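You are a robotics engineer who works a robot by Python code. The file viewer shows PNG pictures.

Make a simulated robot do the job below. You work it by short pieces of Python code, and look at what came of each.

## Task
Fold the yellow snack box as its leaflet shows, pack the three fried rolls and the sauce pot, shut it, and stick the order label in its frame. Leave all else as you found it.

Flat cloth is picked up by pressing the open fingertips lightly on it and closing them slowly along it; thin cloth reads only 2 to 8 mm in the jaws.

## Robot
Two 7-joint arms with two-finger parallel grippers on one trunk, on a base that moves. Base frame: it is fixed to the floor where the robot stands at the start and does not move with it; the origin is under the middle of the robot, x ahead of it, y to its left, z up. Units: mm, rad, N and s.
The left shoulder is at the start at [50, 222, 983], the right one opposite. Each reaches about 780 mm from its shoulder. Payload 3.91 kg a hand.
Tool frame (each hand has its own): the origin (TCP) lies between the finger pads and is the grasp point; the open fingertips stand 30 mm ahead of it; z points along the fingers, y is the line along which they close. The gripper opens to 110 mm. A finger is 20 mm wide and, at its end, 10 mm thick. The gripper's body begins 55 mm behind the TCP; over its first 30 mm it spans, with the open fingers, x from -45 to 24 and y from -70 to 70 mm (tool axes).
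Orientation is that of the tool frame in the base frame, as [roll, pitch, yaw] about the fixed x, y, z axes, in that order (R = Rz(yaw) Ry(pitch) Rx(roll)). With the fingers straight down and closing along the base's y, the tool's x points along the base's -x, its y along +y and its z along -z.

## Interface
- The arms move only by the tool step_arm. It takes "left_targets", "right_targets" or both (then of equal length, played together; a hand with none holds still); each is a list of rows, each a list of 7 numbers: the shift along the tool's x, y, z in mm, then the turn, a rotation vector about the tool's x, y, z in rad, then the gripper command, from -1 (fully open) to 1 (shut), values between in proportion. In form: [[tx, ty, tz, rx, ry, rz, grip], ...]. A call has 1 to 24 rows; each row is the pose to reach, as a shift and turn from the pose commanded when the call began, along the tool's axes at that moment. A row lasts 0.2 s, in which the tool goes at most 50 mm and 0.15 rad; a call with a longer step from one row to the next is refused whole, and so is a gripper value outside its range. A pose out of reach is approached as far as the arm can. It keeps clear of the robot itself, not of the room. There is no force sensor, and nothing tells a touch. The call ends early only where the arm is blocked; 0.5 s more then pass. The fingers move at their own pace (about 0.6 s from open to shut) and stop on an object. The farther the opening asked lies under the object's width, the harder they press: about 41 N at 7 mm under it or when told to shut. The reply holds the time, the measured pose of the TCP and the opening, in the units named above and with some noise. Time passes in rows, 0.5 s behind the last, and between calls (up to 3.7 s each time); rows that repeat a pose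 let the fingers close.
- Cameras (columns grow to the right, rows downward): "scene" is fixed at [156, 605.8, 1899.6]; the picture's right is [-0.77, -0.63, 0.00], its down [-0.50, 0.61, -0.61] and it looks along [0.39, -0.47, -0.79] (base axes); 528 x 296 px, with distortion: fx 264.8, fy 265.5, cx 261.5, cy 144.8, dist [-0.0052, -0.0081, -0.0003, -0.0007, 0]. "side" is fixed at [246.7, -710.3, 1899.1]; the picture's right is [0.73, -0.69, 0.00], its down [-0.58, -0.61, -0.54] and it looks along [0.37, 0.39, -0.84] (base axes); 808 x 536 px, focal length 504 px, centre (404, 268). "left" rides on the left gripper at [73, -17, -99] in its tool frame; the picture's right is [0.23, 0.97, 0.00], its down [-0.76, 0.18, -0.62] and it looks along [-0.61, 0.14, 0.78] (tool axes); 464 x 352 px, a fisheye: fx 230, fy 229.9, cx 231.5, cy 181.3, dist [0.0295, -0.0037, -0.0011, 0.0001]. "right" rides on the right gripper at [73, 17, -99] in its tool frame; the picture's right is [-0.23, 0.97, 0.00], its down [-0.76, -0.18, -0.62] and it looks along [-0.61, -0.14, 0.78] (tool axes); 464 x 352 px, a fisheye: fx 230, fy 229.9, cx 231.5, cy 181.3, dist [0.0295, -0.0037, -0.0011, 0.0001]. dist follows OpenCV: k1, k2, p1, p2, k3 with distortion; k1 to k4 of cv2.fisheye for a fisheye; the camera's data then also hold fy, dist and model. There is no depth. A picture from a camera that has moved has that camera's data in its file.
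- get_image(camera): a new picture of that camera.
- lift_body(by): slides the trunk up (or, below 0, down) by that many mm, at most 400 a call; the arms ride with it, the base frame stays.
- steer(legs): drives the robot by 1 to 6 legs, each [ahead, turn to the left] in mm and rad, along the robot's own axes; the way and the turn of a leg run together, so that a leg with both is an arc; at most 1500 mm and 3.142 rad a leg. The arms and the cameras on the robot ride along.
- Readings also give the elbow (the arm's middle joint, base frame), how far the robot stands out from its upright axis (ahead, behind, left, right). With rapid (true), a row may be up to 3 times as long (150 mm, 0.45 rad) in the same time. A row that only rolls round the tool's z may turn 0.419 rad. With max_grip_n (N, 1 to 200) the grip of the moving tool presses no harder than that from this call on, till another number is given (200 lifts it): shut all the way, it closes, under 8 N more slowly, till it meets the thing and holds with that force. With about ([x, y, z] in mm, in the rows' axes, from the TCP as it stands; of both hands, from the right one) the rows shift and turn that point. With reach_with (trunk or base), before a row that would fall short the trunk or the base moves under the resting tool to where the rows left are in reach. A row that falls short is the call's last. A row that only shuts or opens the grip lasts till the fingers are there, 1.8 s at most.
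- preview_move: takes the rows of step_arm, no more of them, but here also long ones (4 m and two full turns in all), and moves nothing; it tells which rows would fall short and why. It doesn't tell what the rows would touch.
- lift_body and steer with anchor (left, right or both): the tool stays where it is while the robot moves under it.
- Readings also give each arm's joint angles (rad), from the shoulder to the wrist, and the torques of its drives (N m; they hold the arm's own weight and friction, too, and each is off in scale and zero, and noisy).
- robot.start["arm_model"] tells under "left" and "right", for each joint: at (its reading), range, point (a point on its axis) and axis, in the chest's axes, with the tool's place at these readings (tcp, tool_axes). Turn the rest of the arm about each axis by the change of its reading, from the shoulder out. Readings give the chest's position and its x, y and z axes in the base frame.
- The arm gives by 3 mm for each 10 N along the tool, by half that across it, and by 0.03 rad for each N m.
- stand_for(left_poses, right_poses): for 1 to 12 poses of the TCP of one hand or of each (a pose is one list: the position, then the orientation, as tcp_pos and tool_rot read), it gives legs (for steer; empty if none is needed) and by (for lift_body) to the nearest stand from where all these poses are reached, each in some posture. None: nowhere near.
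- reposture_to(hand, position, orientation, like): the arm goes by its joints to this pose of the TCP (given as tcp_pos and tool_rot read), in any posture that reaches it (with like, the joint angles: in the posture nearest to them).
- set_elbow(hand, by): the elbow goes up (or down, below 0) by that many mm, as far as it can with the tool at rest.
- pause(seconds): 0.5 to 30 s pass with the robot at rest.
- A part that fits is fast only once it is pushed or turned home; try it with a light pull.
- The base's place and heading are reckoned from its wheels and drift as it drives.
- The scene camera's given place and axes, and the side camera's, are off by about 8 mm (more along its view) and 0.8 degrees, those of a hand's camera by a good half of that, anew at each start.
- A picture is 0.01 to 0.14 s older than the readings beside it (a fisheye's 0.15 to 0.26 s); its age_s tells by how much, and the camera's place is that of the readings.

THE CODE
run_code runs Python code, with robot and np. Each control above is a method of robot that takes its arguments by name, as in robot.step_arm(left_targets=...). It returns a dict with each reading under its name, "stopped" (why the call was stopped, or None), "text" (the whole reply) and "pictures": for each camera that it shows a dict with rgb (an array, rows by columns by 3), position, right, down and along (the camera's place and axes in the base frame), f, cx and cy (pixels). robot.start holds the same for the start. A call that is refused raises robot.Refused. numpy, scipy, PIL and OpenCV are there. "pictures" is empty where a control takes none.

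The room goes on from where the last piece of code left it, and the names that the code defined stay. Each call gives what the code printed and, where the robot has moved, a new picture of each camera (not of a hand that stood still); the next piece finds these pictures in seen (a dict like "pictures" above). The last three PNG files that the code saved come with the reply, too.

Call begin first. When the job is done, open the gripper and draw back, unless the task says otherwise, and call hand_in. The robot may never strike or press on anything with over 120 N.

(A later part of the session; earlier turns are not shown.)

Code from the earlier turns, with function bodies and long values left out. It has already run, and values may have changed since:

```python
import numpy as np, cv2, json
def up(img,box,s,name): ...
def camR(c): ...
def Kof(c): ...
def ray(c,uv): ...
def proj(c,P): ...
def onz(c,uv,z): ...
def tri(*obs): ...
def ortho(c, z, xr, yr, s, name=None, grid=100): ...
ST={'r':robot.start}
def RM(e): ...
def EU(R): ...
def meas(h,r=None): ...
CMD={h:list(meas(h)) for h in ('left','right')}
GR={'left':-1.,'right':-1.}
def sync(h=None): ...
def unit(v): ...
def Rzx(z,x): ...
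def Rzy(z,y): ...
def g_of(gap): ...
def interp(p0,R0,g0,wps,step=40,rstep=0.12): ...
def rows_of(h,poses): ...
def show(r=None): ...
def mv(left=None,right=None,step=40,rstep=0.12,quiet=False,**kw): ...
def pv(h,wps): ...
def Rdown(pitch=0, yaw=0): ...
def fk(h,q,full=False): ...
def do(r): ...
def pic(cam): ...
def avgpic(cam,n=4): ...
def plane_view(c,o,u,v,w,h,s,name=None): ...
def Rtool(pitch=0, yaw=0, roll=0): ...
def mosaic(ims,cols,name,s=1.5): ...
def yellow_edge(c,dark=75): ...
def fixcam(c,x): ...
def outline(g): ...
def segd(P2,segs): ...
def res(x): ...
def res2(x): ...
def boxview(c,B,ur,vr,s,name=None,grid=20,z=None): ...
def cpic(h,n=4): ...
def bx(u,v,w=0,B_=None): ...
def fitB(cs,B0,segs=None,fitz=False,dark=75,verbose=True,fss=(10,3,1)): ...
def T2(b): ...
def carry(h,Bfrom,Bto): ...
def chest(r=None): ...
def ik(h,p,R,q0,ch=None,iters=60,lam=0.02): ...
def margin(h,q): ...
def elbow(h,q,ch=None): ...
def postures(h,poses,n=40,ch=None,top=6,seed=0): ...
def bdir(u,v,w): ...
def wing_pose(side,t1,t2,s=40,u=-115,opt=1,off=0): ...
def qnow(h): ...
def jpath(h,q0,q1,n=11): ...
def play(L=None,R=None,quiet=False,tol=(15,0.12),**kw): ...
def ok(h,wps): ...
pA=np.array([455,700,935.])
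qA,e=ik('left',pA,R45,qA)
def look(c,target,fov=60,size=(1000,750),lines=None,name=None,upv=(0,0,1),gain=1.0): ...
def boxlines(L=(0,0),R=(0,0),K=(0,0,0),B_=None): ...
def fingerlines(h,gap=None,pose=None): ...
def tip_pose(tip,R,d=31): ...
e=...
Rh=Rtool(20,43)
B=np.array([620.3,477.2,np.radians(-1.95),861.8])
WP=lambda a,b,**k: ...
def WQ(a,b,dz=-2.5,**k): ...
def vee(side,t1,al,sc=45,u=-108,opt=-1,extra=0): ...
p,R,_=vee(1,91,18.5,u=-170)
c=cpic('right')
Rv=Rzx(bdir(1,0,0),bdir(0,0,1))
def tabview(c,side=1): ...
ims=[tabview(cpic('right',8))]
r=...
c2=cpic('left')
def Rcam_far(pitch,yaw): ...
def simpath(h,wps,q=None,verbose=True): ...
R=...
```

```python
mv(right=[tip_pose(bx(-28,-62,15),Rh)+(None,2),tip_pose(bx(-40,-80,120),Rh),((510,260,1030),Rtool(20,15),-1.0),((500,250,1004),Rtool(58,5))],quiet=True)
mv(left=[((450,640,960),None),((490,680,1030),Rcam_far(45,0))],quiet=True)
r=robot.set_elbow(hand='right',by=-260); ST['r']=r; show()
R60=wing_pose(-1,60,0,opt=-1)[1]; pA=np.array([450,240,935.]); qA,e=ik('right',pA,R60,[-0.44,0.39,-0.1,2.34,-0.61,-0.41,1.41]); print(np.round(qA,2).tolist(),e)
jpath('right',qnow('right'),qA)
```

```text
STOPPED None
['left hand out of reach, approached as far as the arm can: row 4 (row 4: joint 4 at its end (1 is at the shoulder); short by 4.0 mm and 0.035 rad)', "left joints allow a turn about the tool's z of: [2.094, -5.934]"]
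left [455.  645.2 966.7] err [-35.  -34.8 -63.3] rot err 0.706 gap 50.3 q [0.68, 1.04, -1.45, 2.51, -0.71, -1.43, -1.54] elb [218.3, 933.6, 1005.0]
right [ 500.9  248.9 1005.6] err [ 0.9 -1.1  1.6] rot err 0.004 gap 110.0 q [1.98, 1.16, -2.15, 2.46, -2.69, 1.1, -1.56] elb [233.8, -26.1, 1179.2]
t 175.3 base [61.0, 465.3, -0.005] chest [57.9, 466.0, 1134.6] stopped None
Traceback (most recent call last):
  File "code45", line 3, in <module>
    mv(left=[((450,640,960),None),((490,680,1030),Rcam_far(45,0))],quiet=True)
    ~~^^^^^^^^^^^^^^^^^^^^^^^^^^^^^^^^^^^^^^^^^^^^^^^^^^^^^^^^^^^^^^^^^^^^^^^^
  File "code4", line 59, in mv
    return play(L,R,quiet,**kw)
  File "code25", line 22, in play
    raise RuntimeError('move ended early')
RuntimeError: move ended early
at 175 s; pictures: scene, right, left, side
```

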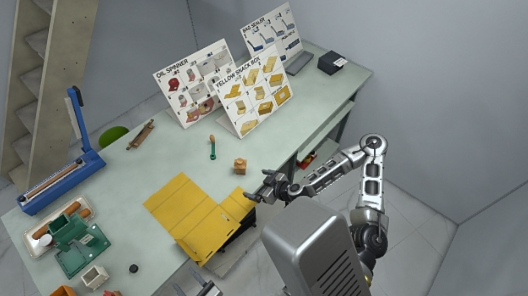

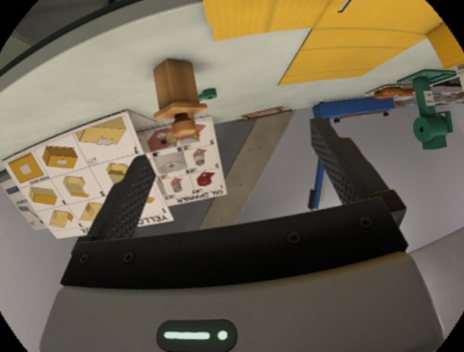

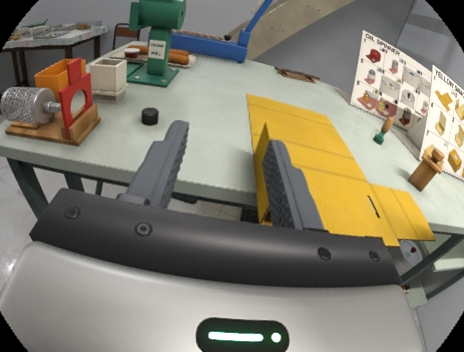

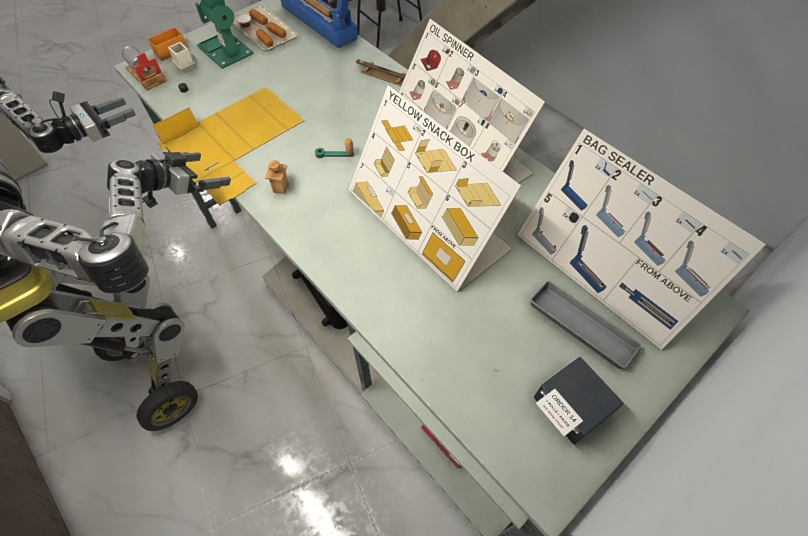

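```python
wps=[((530,660,1000),Rcam_far(70,0)),((560,660,1030),Rcam_far(35,-10))]
ok('left',wps); mv(left=wps)
r=robot.set_elbow(hand='right',by=-280); ST['r']=r; show()
R60=wing_pose(-1,60,0,opt=-1)[1]; pA=np.array([450,240,935.]); qA,e=ik('right',pA,R60,[-0.44,0.39,-0.1,2.34,-0.61,-0.41,1.41]); print(np.round(qA,2).tolist(),e)
jpath('right',qnow('right'),qA)
```

```text
left [ 561.6  658.6 1030.8] err [ 1.6 -1.4  0.8] rot err 0.008 gap 50.3 q [1.35, 0.91, -1.12, 2.01, 1.1, -1.48, -2.3] elb [304.5, 910.5, 1099.9]
right [ 500.8  248.9 1005.6] err [ 0.8 -1.1  1.6] rot err 0.003 gap 110.0 q [1.98, 1.16, -2.15, 2.46, -2.68, 1.1, -1.56] elb [232.6, -24.4, 1174.5]
t 177.5 base [61.0, 465.4, -0.005] chest [58.7, 465.2, 1133.8] stopped None
left [ 561.8  658.8 1030.5] err [ 1.8 -1.2  0.5] rot err 0.007 gap 50.3 q [1.36, 0.91, -1.12, 2.01, 1.1, -1.48, -2.3] elb [306.6, 910.6, 1102.9]
right [ 500.6  248.8 1005.5] err [ 0.6 -1.2  1.5] rot err 0.004 gap 110.0 q [0.32, 0.57, -0.22, 2.46, -2.8, 1.58, -2.63] elb [202.5, 81.3, 899.4]
t 180.5 base [61.0, 465.4, -0.005] chest [58.8, 465.3, 1133.8] stopped None
[-0.48, 0.29, -0.15, 2.4, -0.7, -0.45, 1.37] 9.778164942031823e-05
0.0 [ 500.3  248.  1005.2] z [0.84, 0.08, -0.53] minz 973 maxx 526 elb [203.2  84.8 899.7]
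0.1 [487.9 303.9 992.2] z [0.78, 0.37, -0.5] minz 937 maxx 512 elb [185.3  92.  888.6]
0.2 [467.2 351.  993.8] z [0.69, 0.61, -0.39] minz 922 maxx 488 elb [166.2  99.3 879. ]
0.3 [ 445.2  383.4 1008.6] z [0.59, 0.77, -0.22] minz 941 maxx 483 elb [146.  106.7 871.2]
0.4 [ 428.8  397.7 1031.6] z [0.54, 0.84, -0.0] minz 956 maxx 486 elb [125.  114.2 865.3]
0.5 [ 422.1  393.1 1054.7] z [0.54, 0.81, 0.21] minz 994 maxx 492 elb [103.3 121.8 861.2]
0.6 [ 426.   371.9 1068.9] z [0.61, 0.7, 0.38] minz 973 maxx 494 elb [ 81.1 129.5 859.1]
0.7 [ 437.5  339.2 1066.3] z [0.72, 0.52, 0.45] minz 978 maxx 490 elb [ 58.6 137.3 859.1]
0.8 [ 450.3  301.5 1042.4] z [0.85, 0.32, 0.41] minz 929 maxx 485 elb [ 36.  145.1 861.1]
0.9 [456.9 266.2 997.1] z [0.96, 0.12, 0.25] minz 874 maxx 494 elb [ 13.5 153.1 865.2]
1.0 [450. 240. 935.] z [1.0, -0.02, -0.0] minz 840 maxx 482 elb [ -8.6 161.1 871.4]
at 180 s; pictures: scene, left, side
```

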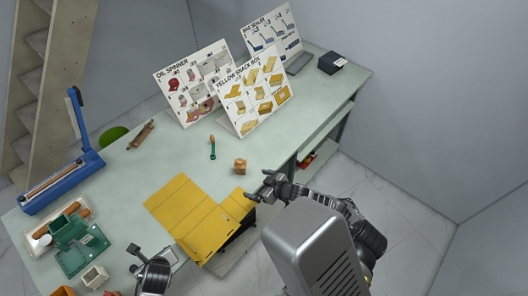

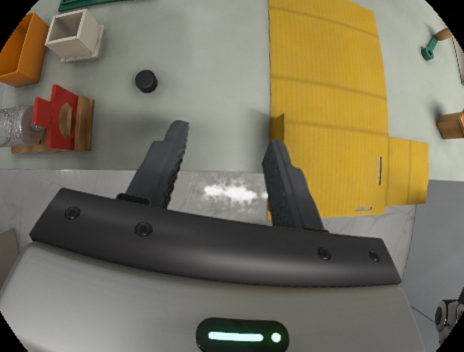

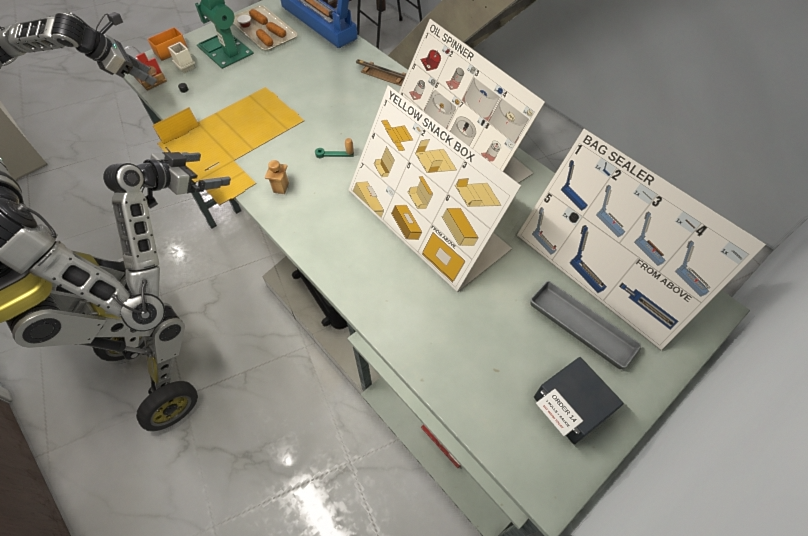

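```python
r=robot.reposture_to(hand='right',position=pA.tolist(),orientation=EU(R60).tolist(),like=qA.tolist()); ST['r']=r; sync('right'); show()
Rh=Rtool(18,-60)
wps=[((570,600,1030),Rtool(15,-120)),(tip_pose(bx(-40,40,130),Rh)[0],Rh,-1.0)]
simpath('left',wps); ok('left',wps); mv(left=wps)
c=cpic('left'); BL=fitB([c],B,fitz=True)
look(c,bx(-60,0,0),100,lines=boxlines(L=(90,161.5),B_=BL),name='a.png');
```

```text
left [ 561.8  658.6 1030.5] err [ 1.8 -1.4  0.5] rot err 0.007 gap 50.3 q [1.35, 0.91, -1.12, 2.01, 1.1, -1.48, -2.3] elb [306.6, 910.6, 1102.9]
right [449.9 240.3 935.1] err [0. 0. 0.] rot err 0.000 gap 110.0 q [0.13, 1.08, -1.0, 2.39, -0.98, -1.19, 2.21] elb [138.2, -13.1, 982.3]
t 186.3 base [61.0, 465.4, -0.005] chest [58.8, 465.2, 1134.3] stopped None
worst 0.000 margin 0.09 [1.36, 0.41, -1.02, 1.5, 1.34, -1.69, -0.05] [ 387.   787.  1084.9]
left [ 579.   525.4 1021.6] err [ 1.7 -1.5  0.5] rot err 0.008 gap 110.3 q [1.52, 0.46, -1.27, 1.49, 1.51, -1.54, -0.03] elb [385.1, 800.1, 1128.6]
right [450.  240.4 935. ] err [ 0.1  0.1 -0.1] rot err 0.003 gap 110.0 q [0.14, 1.08, -1.0, 2.39, -0.98, -1.2, 2.21] elb [136.8, -12.1, 981.6]
t 191.1 base [61.0, 465.3, -0.005] chest [58.9, 465.4, 1133.9] stopped None
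B [620.5 475.5] deg 0.27 z 860.5 n 464 inl 434 med 0.23
at 191 s; pictures: scene, right, left, side, a.png
```

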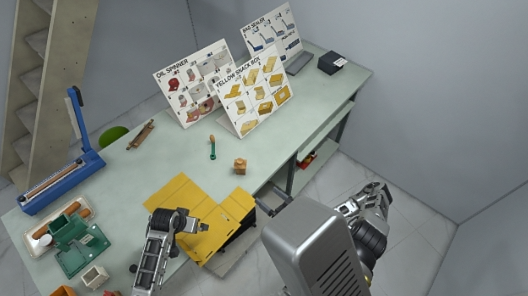

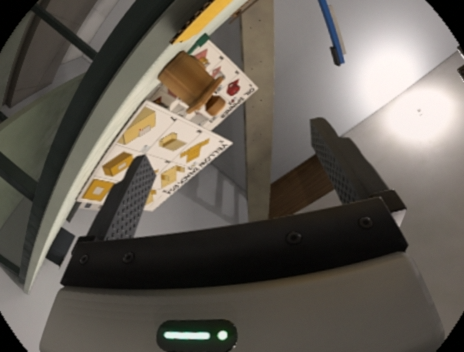

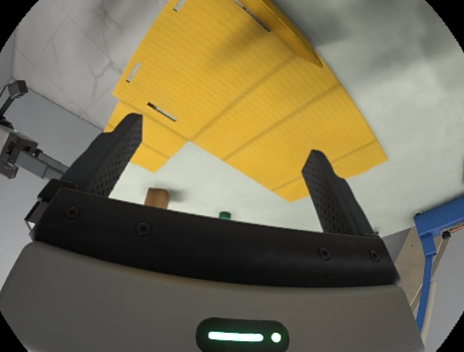

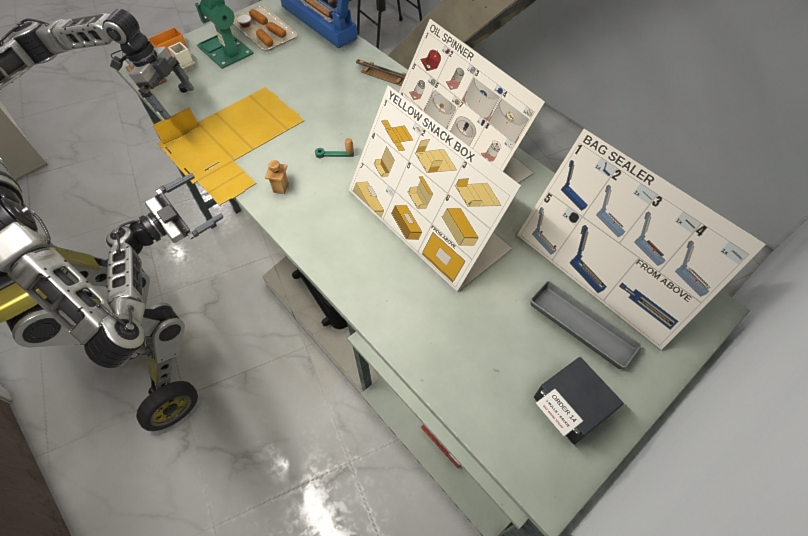

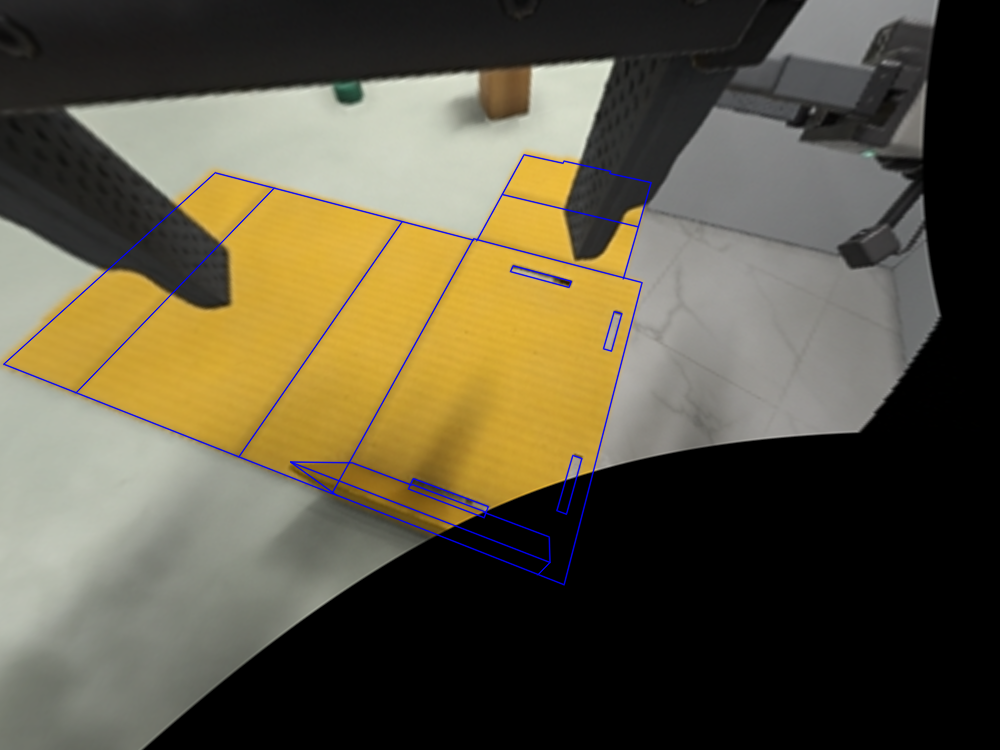

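```python
B=np.array([620.5,475.5,np.radians(0.27),861.3])
mv(left=[tip_pose(bx(-30,50,110),Rh)+(g_of(12),),(None,None,None,2),tip_pose(bx(-30,54,12),Rh)],quiet=True)
for w in (6,3,1,-1):
    r=mv(left=[tip_pose(bx(-30,54,w),Rh)+(None,2)],quiet=True); print(w,meas('left')[0]-CMD['left'][0],r['left_joint torques'])
WR=lambda a,b,**k: wing_pose(-1,a,b,opt=-1,**{'u':-120,**k})
wps=[WR(0,0,u=-175),WR(0,0)]+[WR(a,0) for a in (45,90,136,90)]+[WR(90,b) for b in (45,90,140)]
ok('right',wps)
mv(right=[WR(0,0,u=-175)+(g_of(30),),(None,None,None,2)])
c=cpic('left'); BL=fitB([c],B,fitz=True); c2=cpic('right')
mosaic([look(c,bx(-100,-150,20),70,size=(700,600),lines=boxlines(L=(90,161.5))+fingerlines('right'))['drawn'],look(c2,bx(-116,-170,0),70,size=(700,600),lines=boxlines(L=(90,161.5)),gain=1.3)['drawn']],2,'a.png',1)
```

```text
6 [ 1.6  0.4 -0.6] [11.15, -0.58, 4.63, 0.51, 0.03, 0.38, 0.27]
3 [ 0.7 -0.5  0.9] [10.82, 0.05, 4.59, 1.21, 0.14, 0.27, 0.29]
1 [ 0.2 -0.2  2.8] [8.7, 0.38, 3.59, 0.28, -0.14, 0.14, 0.34]
-1 [ 0.6 -1.1  4.6] [7.9, 0.85, 2.97, -0.16, -0.59, -0.02, 0.23]
left [586.3 536.6 894.3] err [ 0.8 -1.1  4.5] rot err 0.002 gap 12.7 q [1.3, 0.5, -1.36, 1.47, 1.36, -1.31, -0.1] elb [374.1, 810.8, 1066.5]
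right [445.4 269.5 859.7] err [-1.1 -0.7 -0.1] rot err 0.004 gap 30.0 q [-0.52, 0.22, -0.23, 2.16, -1.37, -0.3, 3.01] elb [-18.4, 185.9, 871.7]
t 200.3 base [61.0, 465.3, -0.005] chest [57.1, 465.9, 1132.6] stopped None
B [621.  477.5] deg -1.45 z 860.1 n 348 inl 296 med 0.21
at 200 s; pictures: scene, right, left, side, a.png
```

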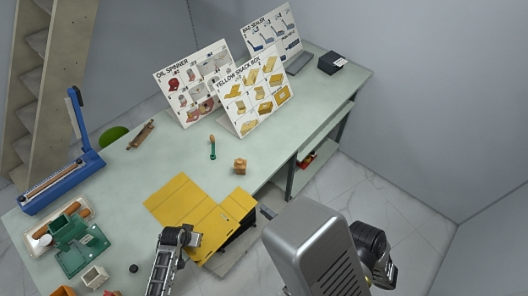

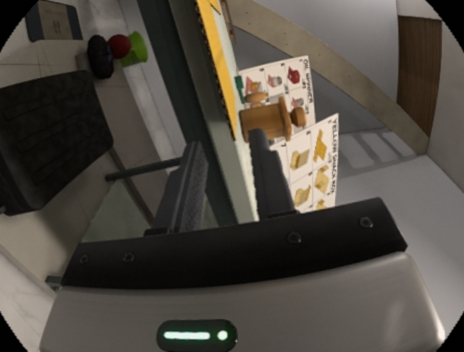

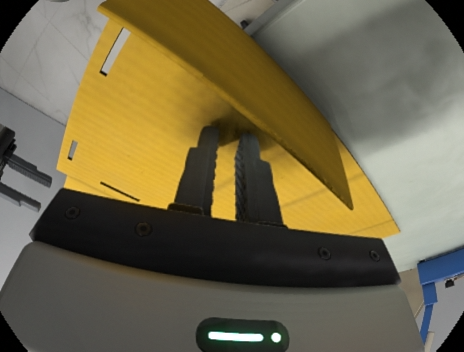

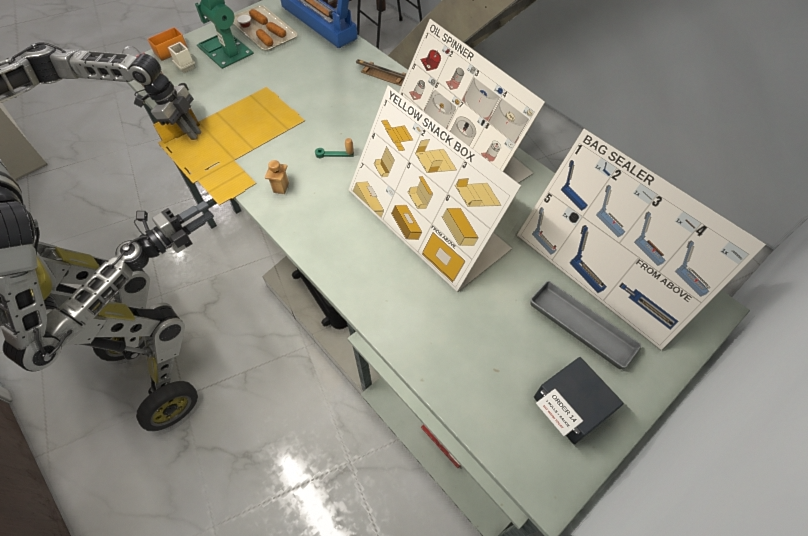

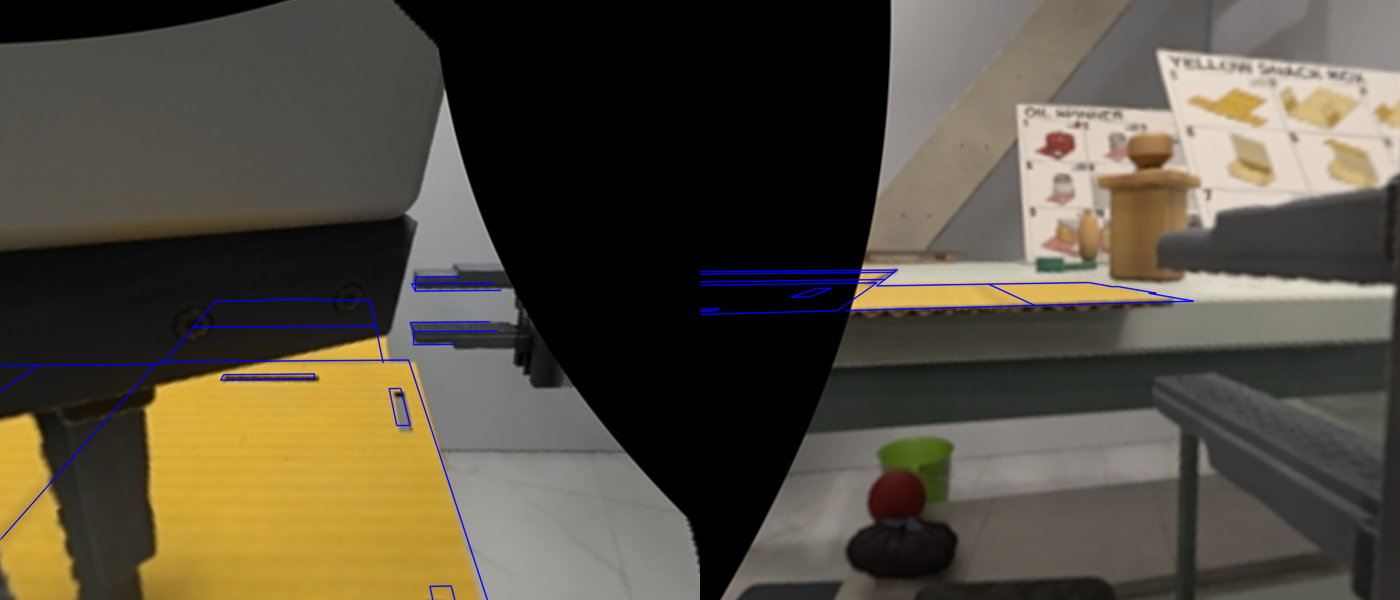

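```python
B=np.array([621,477.5,np.radians(-1.45),861.0])
mv(right=[WR(0,0,u=-165),WR(0,0),(None,None,None,2)],step=15,quiet=True)
r=mv(right=[(None,None,g_of(12)),(None,None,None,2)],quiet=True)
r=mv(right=[(None,None,1.0),(None,None,None,4)],max_grip_n=8,quiet=True)
r=mv(right=[WR(a,0) for a in np.arange(3,91,4.5)]+[WR(90,0)])
def twoR(L,Rr_,tgt=(-116,-100,50),name='a.png'):
    c=cpic('left'); c2=cpic('right')
    mosaic([look(c,bx(-100,-80,40),70,size=(700,600),lines=boxlines(L=L,R=Rr_))['drawn'],look(c2,bx(*tgt),70,size=(700,600),lines=boxlines(L=L,R=Rr_),gain=1.3)['drawn']],2,name,1)
    return c,c2
c,c2=twoR((90,161.5),(90,0)); BL=fitB([c],B,fitz=True)
```

```text
left [586.2 538.5 893.4] err [0.7 0.8 3.6] rot err 0.006 gap 12.5 q [1.3, 0.5, -1.36, 1.47, 1.35, -1.31, -0.1] elb [375.7, 811.8, 1064.6]
right [497.5 375.6 962.2] err [-0.9  0.3  3.5] rot err 0.005 gap 2.6 q [0.14, 0.34, -0.84, 2.21, -0.96, -1.09, 1.06] elb [157.4, 159.7, 853.3]
t 208.7 base [61.0, 465.4, -0.005] chest [58.1, 466.1, 1133.6] stopped None
B [619.3 478.9] deg -1.84 z 861.6 n 331 inl 295 med 0.16
at 209 s; pictures: scene, right, side, a.png
```

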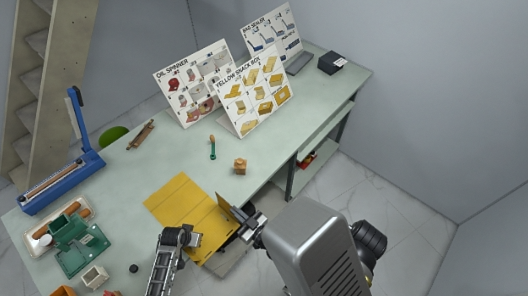

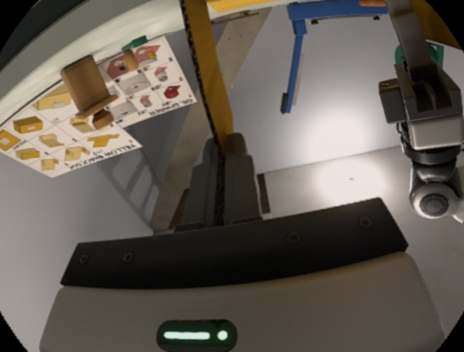

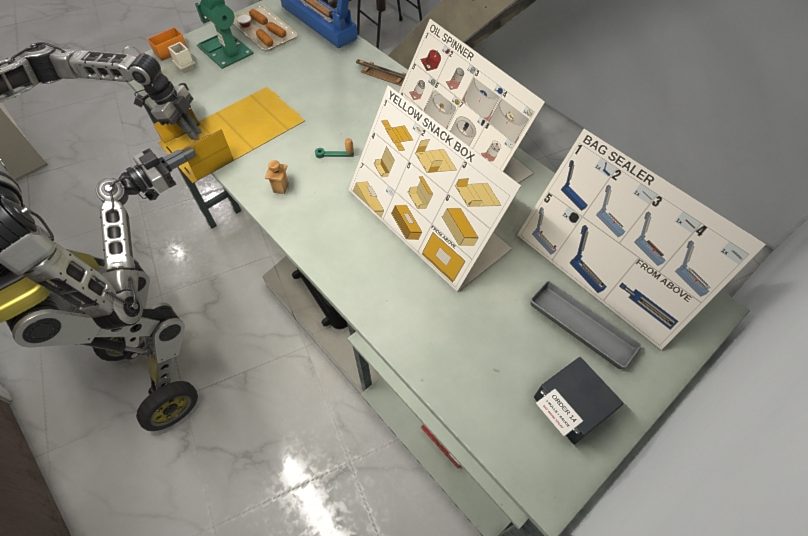

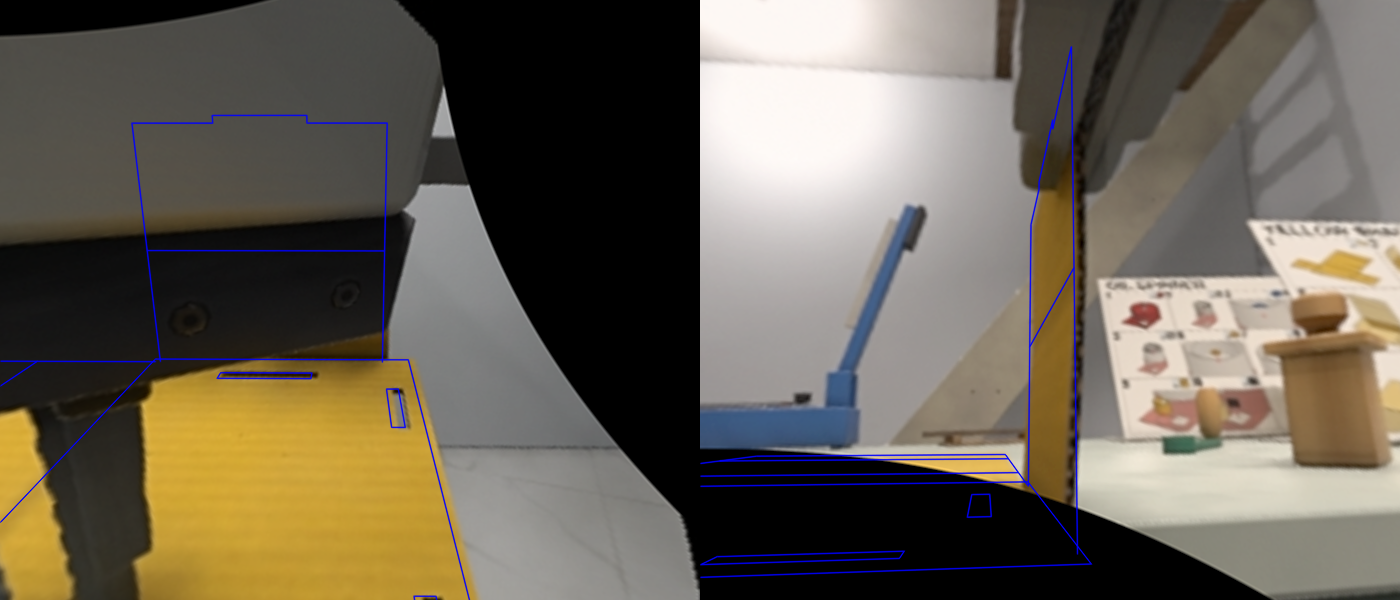

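```python
B=np.array([619.8,478.6,np.radians(-1.8),861.2])
mv(right=[(None,None,g_of(9),2),WR(90,0),(None,None,None,2)],quiet=True)
mv(right=[(None,None,1.0),(None,None,None,3)],quiet=False)
r=mv(right=[WR(a,0) for a in np.arange(94,137,3.5)]+[(None,None,None,2)])
c,c2=twoR((90,161.5),(136,0),(-116,-70,50),'b.png')
r=mv(right=[WR(a,0) for a in np.arange(132,89,-4.2)]+[(None,None,g_of(40),3)],quiet=True)
c,c2=twoR((90,161.5),(90,0)); BL=fitB([c],B,fitz=True)
```

```text
left [586.2 538.5 893.3] err [0.7 0.8 3.5] rot err 0.004 gap 12.5 q [1.3, 0.5, -1.36, 1.47, 1.35, -1.31, -0.1] elb [375.7, 811.8, 1064.6]
right [495.3 375.5 958.6] err [-1.3 -1.6 -0.3] rot err 0.002 gap 2.4 q [0.13, 0.33, -0.85, 2.21, -0.96, -1.09, 1.06] elb [157.0, 157.0, 849.9]
t 211.3 base [61.0, 465.3, -0.005] chest [58.1, 466.0, 1133.6] stopped None
left [586.1 538.6 893.3] err [0.6 0.9 3.5] rot err 0.003 gap 12.5 q [1.3, 0.5, -1.36, 1.47, 1.35, -1.31, -0.1] elb [373.3, 810.8, 1064.4]
right [497.  447.6 930.4] err [-1.8 -0.8  1.8] rot err 0.002 gap 2.4 q [0.28, 0.21, -1.09, 1.98, -1.08, -1.24, 0.41] elb [198.2, 196.0, 851.5]
t 214.5 base [61.0, 465.3, -0.005] chest [58.1, 466.2, 1133.1] stopped None
B [619.1 478.5] deg -1.58 z 860.9 n 332 inl 293 med 0.22
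at 218 s; pictures: scene, right, side, b.png, a.png
```

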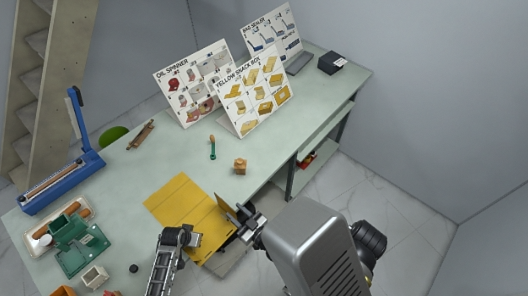

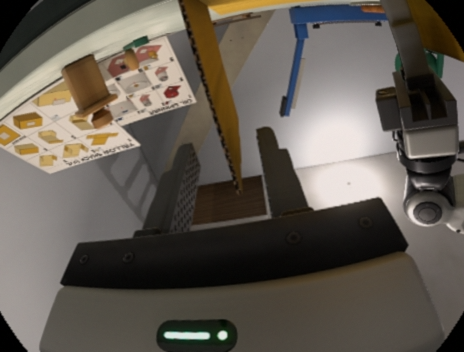

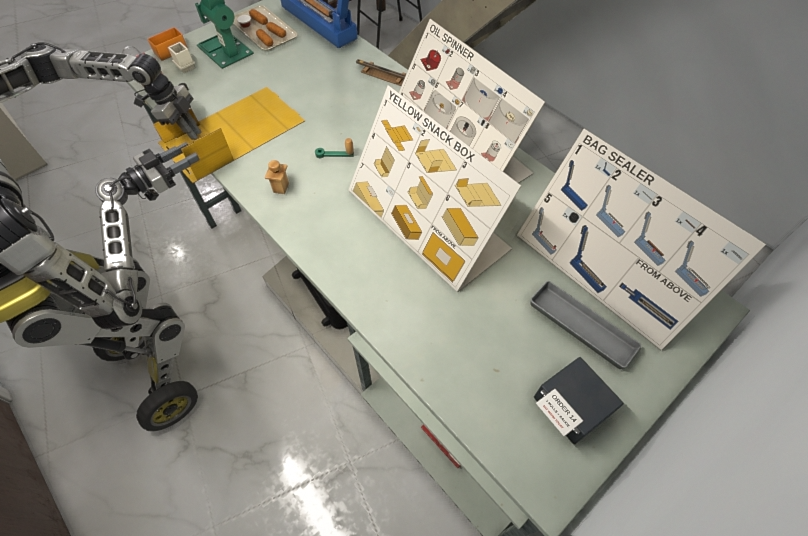

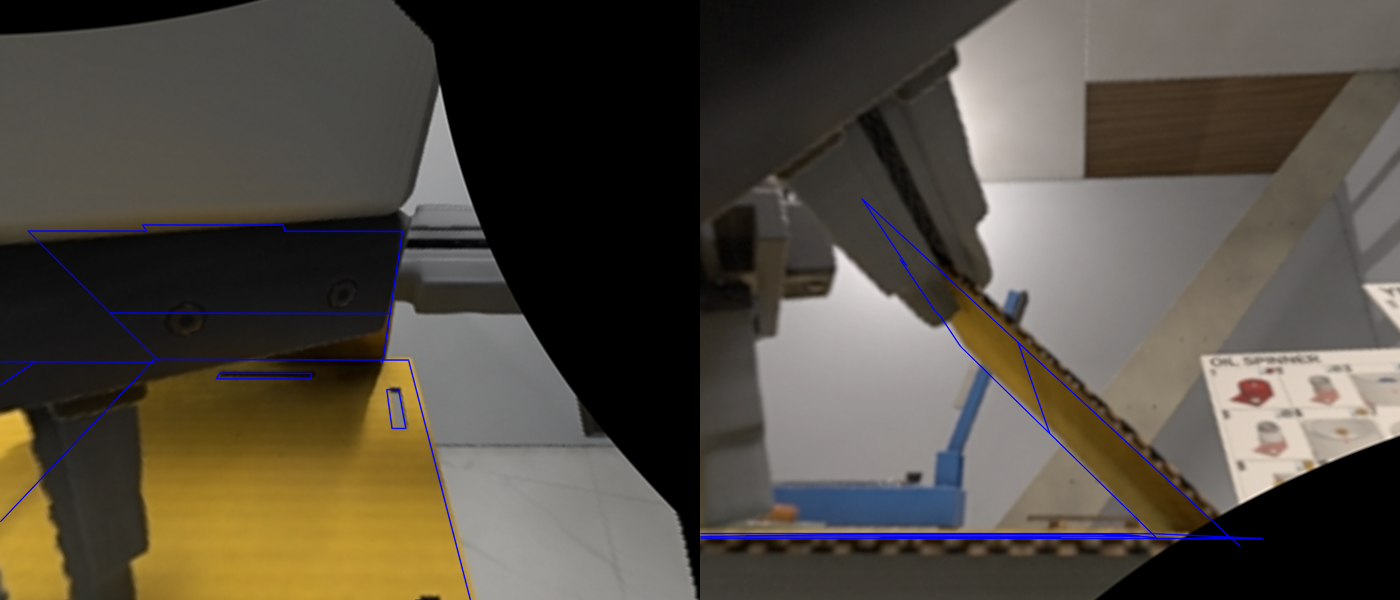

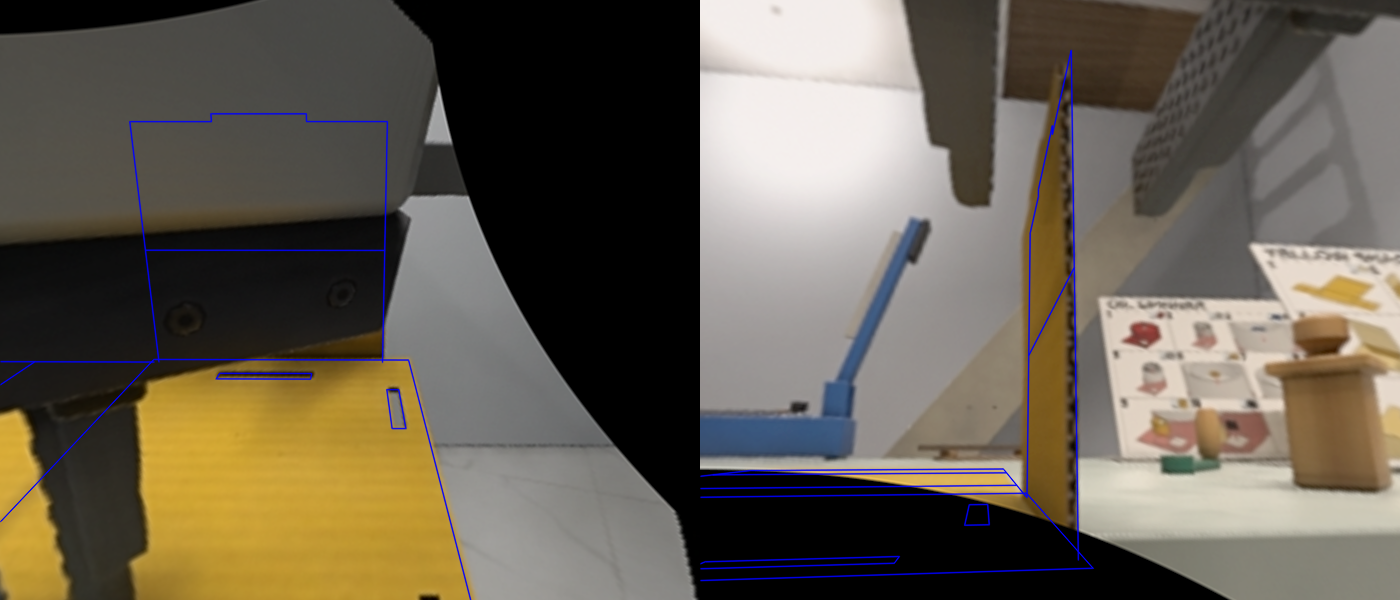

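```python
B=np.array([619.5,478.8,np.radians(-1.7),861.0])
mv(right=[WR(90,0,u=-121)+(g_of(12),),(None,None,None,3)],quiet=True)
mv(right=[(None,None,1.0),(None,None,None,3)],quiet=True)
r=mv(right=[WR(90,b,u=-121) for b in np.arange(5,141,5)]+[(None,None,None,2)])
c,c2=twoR((90,161.5),(90,140),(-116,-80,30),'b.png')
r=mv(right=[WR(90,b,u=-121) for b in np.arange(135,94,-5)]+[(None,None,g_of(30),3)],quiet=True)
r=mv(right=[WR(90,95,u=-165)],step=15,quiet=True)
c,c2=twoR((90,161.5),(90,95),(-116,-80,30)); BL=fitB([c],B,fitz=True)
```

```text
left [586.1 538.3 893.3] err [0.6 0.6 3.5] rot err 0.003 gap 12.5 q [1.3, 0.5, -1.36, 1.47, 1.35, -1.31, -0.1] elb [373.3, 810.8, 1064.4]
right [497.  402.9 889.3] err [0.8 0.1 1.2] rot err 0.005 gap 2.3 q [0.49, 0.46, -1.36, 1.97, -0.99, -1.4, -0.93] elb [238.7, 128.7, 889.5]
t 227.1 base [61.0, 465.4, -0.005] chest [57.3, 465.9, 1133.7] stopped None
B [618.7 478.2] deg -1.73 z 860.9 n 334 inl 293 med 0.21
at 231 s; pictures: scene, right, side, b.png, a.png
```

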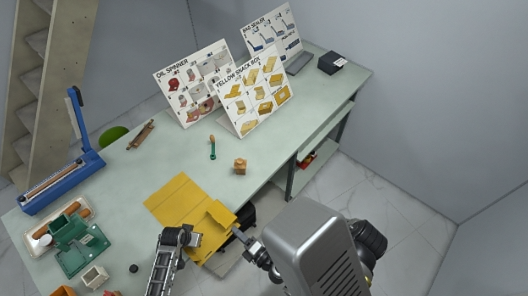

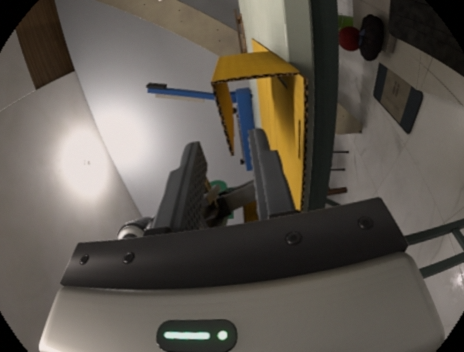

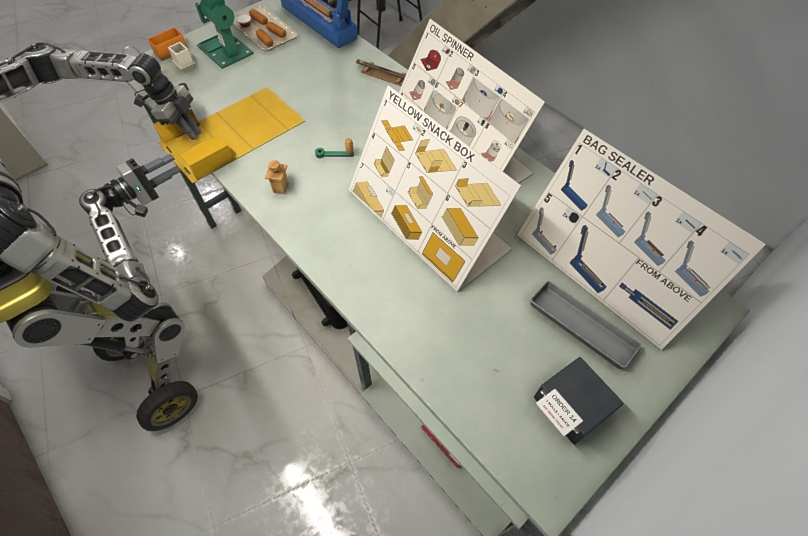

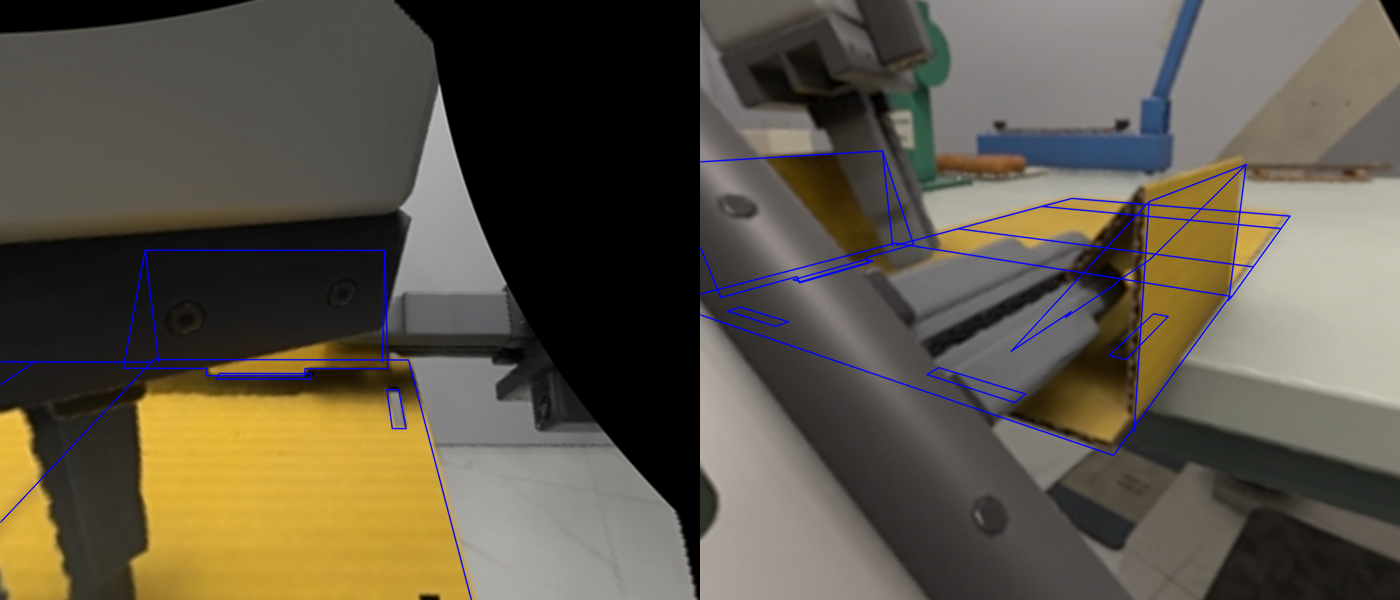

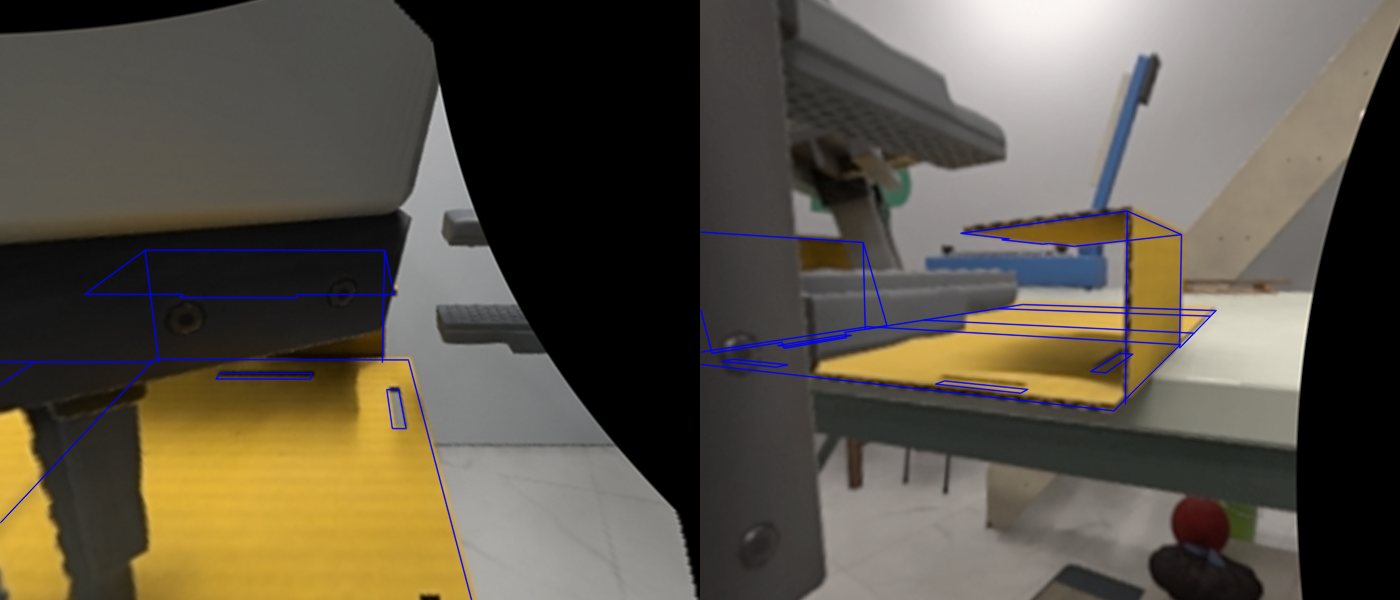

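```python
B=np.array([619.0,478.4,np.radians(-1.7),861.0])
ok('right',[vee(-1,88,85,u=-165)[:2],vee(-1,88,85)[:2],vee(-1,82,19)[:2],vee(-1,93,19)[:2]])
mv(right=[vee(-1,88,85,u=-165,extra=20),(None,None,None,2),vee(-1,88,85,extra=20)],step=15,quiet=True)
mv(right=[vee(-1,88,85),(None,None,None,2)]+[vee(-1,np.interp(al,[30,85],[83,88]),al) for al in np.arange(80,29,-5)]+[(None,None,None,2)],quiet=True)
ims=[]
for t1,al in ((84,23),(85,18.5),(90,18.5)):
    r=mv(right=[vee(-1,t1,al),(None,None,None,4)],quiet=True); print(55*(1-GR['right']),r['right_finger_gap'],meas('right')[0]-CMD['right'][0])
    c2=cpic('right'); c=cpic('left')
    ims+=[look(c,bx(-75,-90,5),25,size=(700,400),gain=1.3)['drawn'],look(c2,bx(-116,-95,25),55,size=(700,400),lines=boxlines(L=(90,161.5),R=(90,161.5)),gain=1.4)['drawn']]
mosaic(ims,2,'a.png',1)
```

```text
20.88288821141023 20.5 [ 0.5 -0.6  1. ]
17.427820004025044 17.1 [ 1.1 -0.6  1.9]
17.427820004025044 17.1 [-0.8 -1.7  0.2]
at 242 s; pictures: scene, right, side, a.png
```

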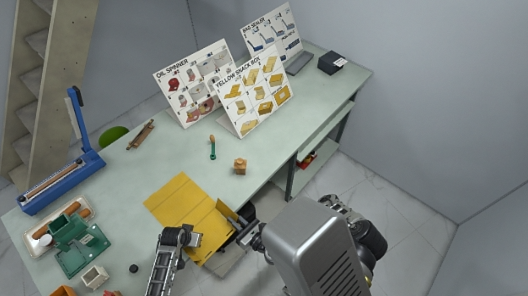

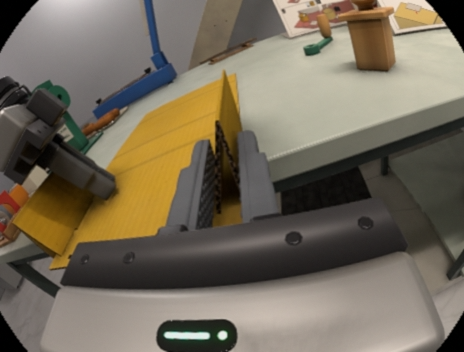

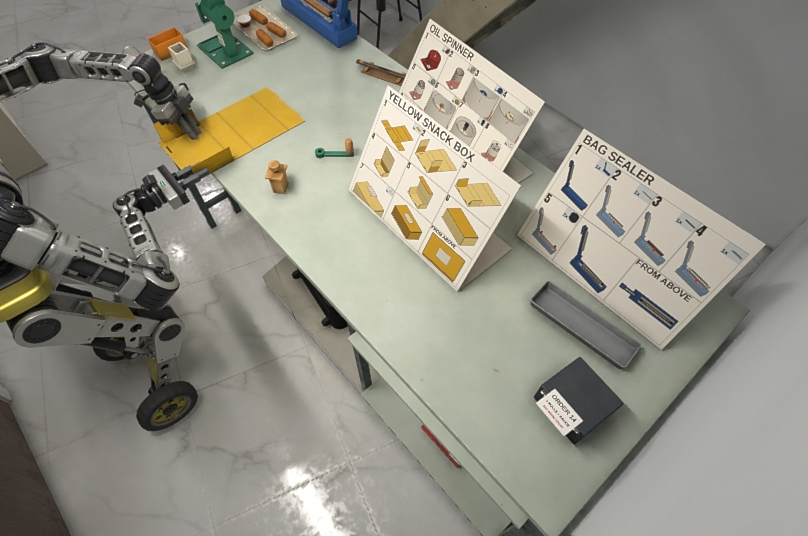

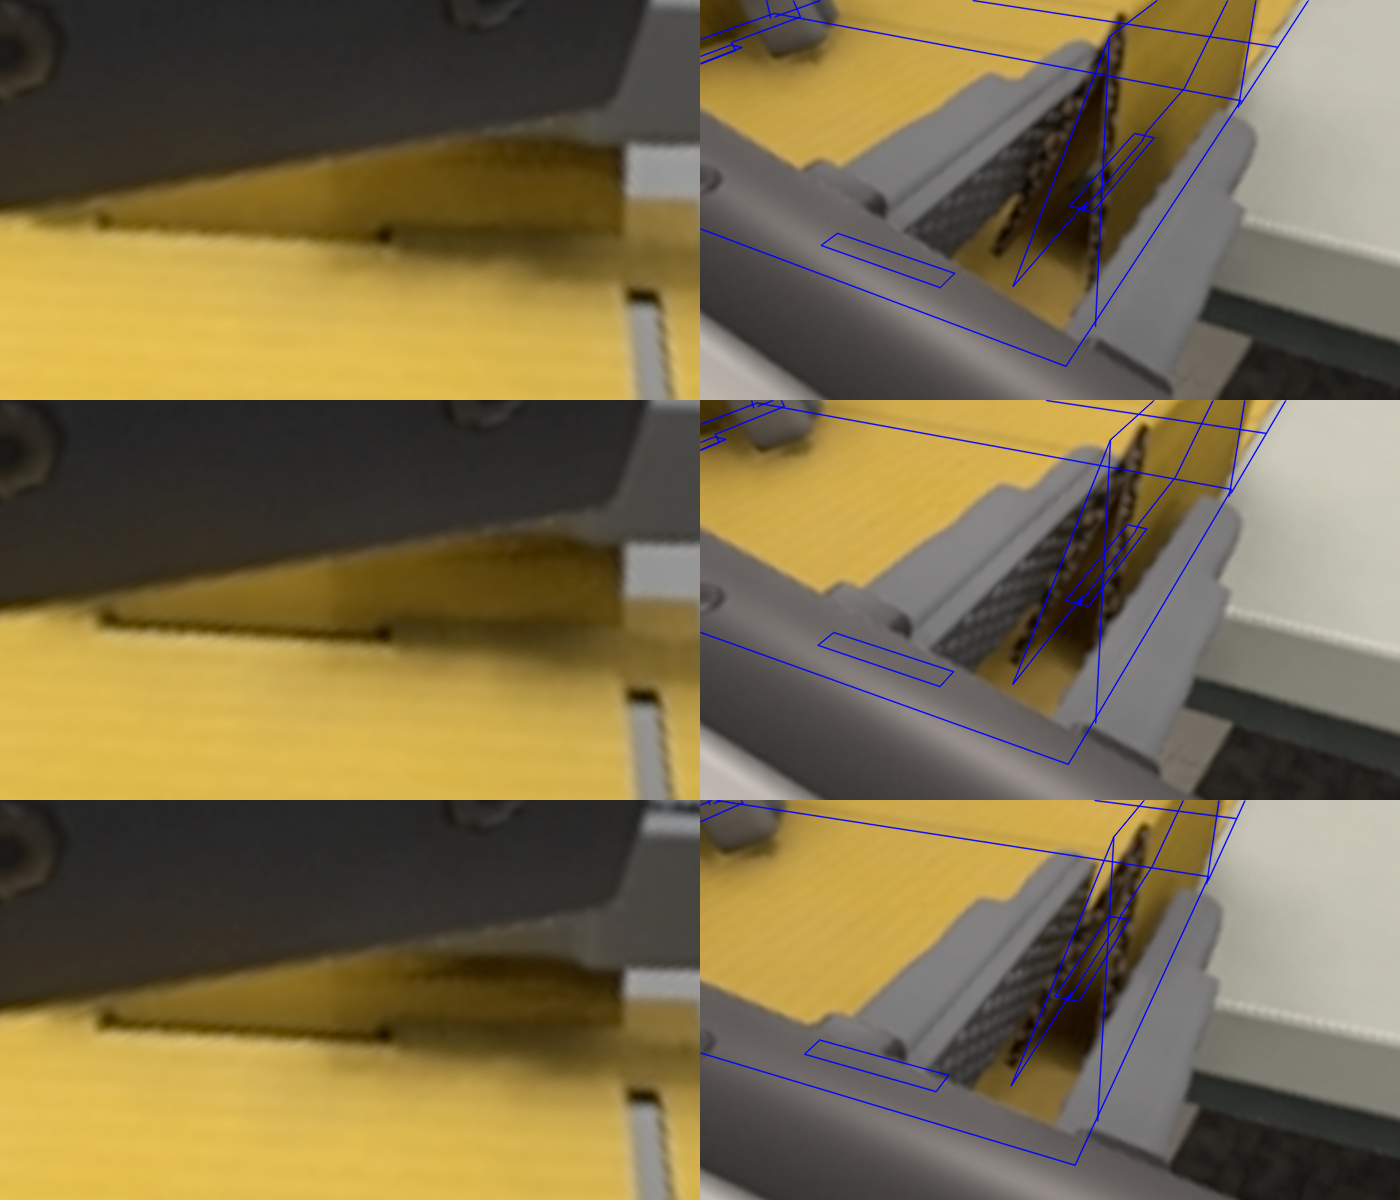

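```python
def rview(ims):
    c2=cpic('right'); c=cpic('left',6)
    ims+=[look(c,bx(-75,-90,5),25,size=(700,400),gain=1.3)['drawn'],look(c2,bx(-116,-95,25),55,size=(700,400),lines=boxlines(L=(90,161.5),R=(90,161.5)),gain=1.4)['drawn']]
ims=[]
r=mv(right=[(None,None,g_of(20.6),4)],quiet=True); print(r['right_finger_gap']); rview(ims)
mosaic(ims,2,'a.png',1)
```

```text
21.2
at 243 s; pictures: scene, right, side, a.png
```

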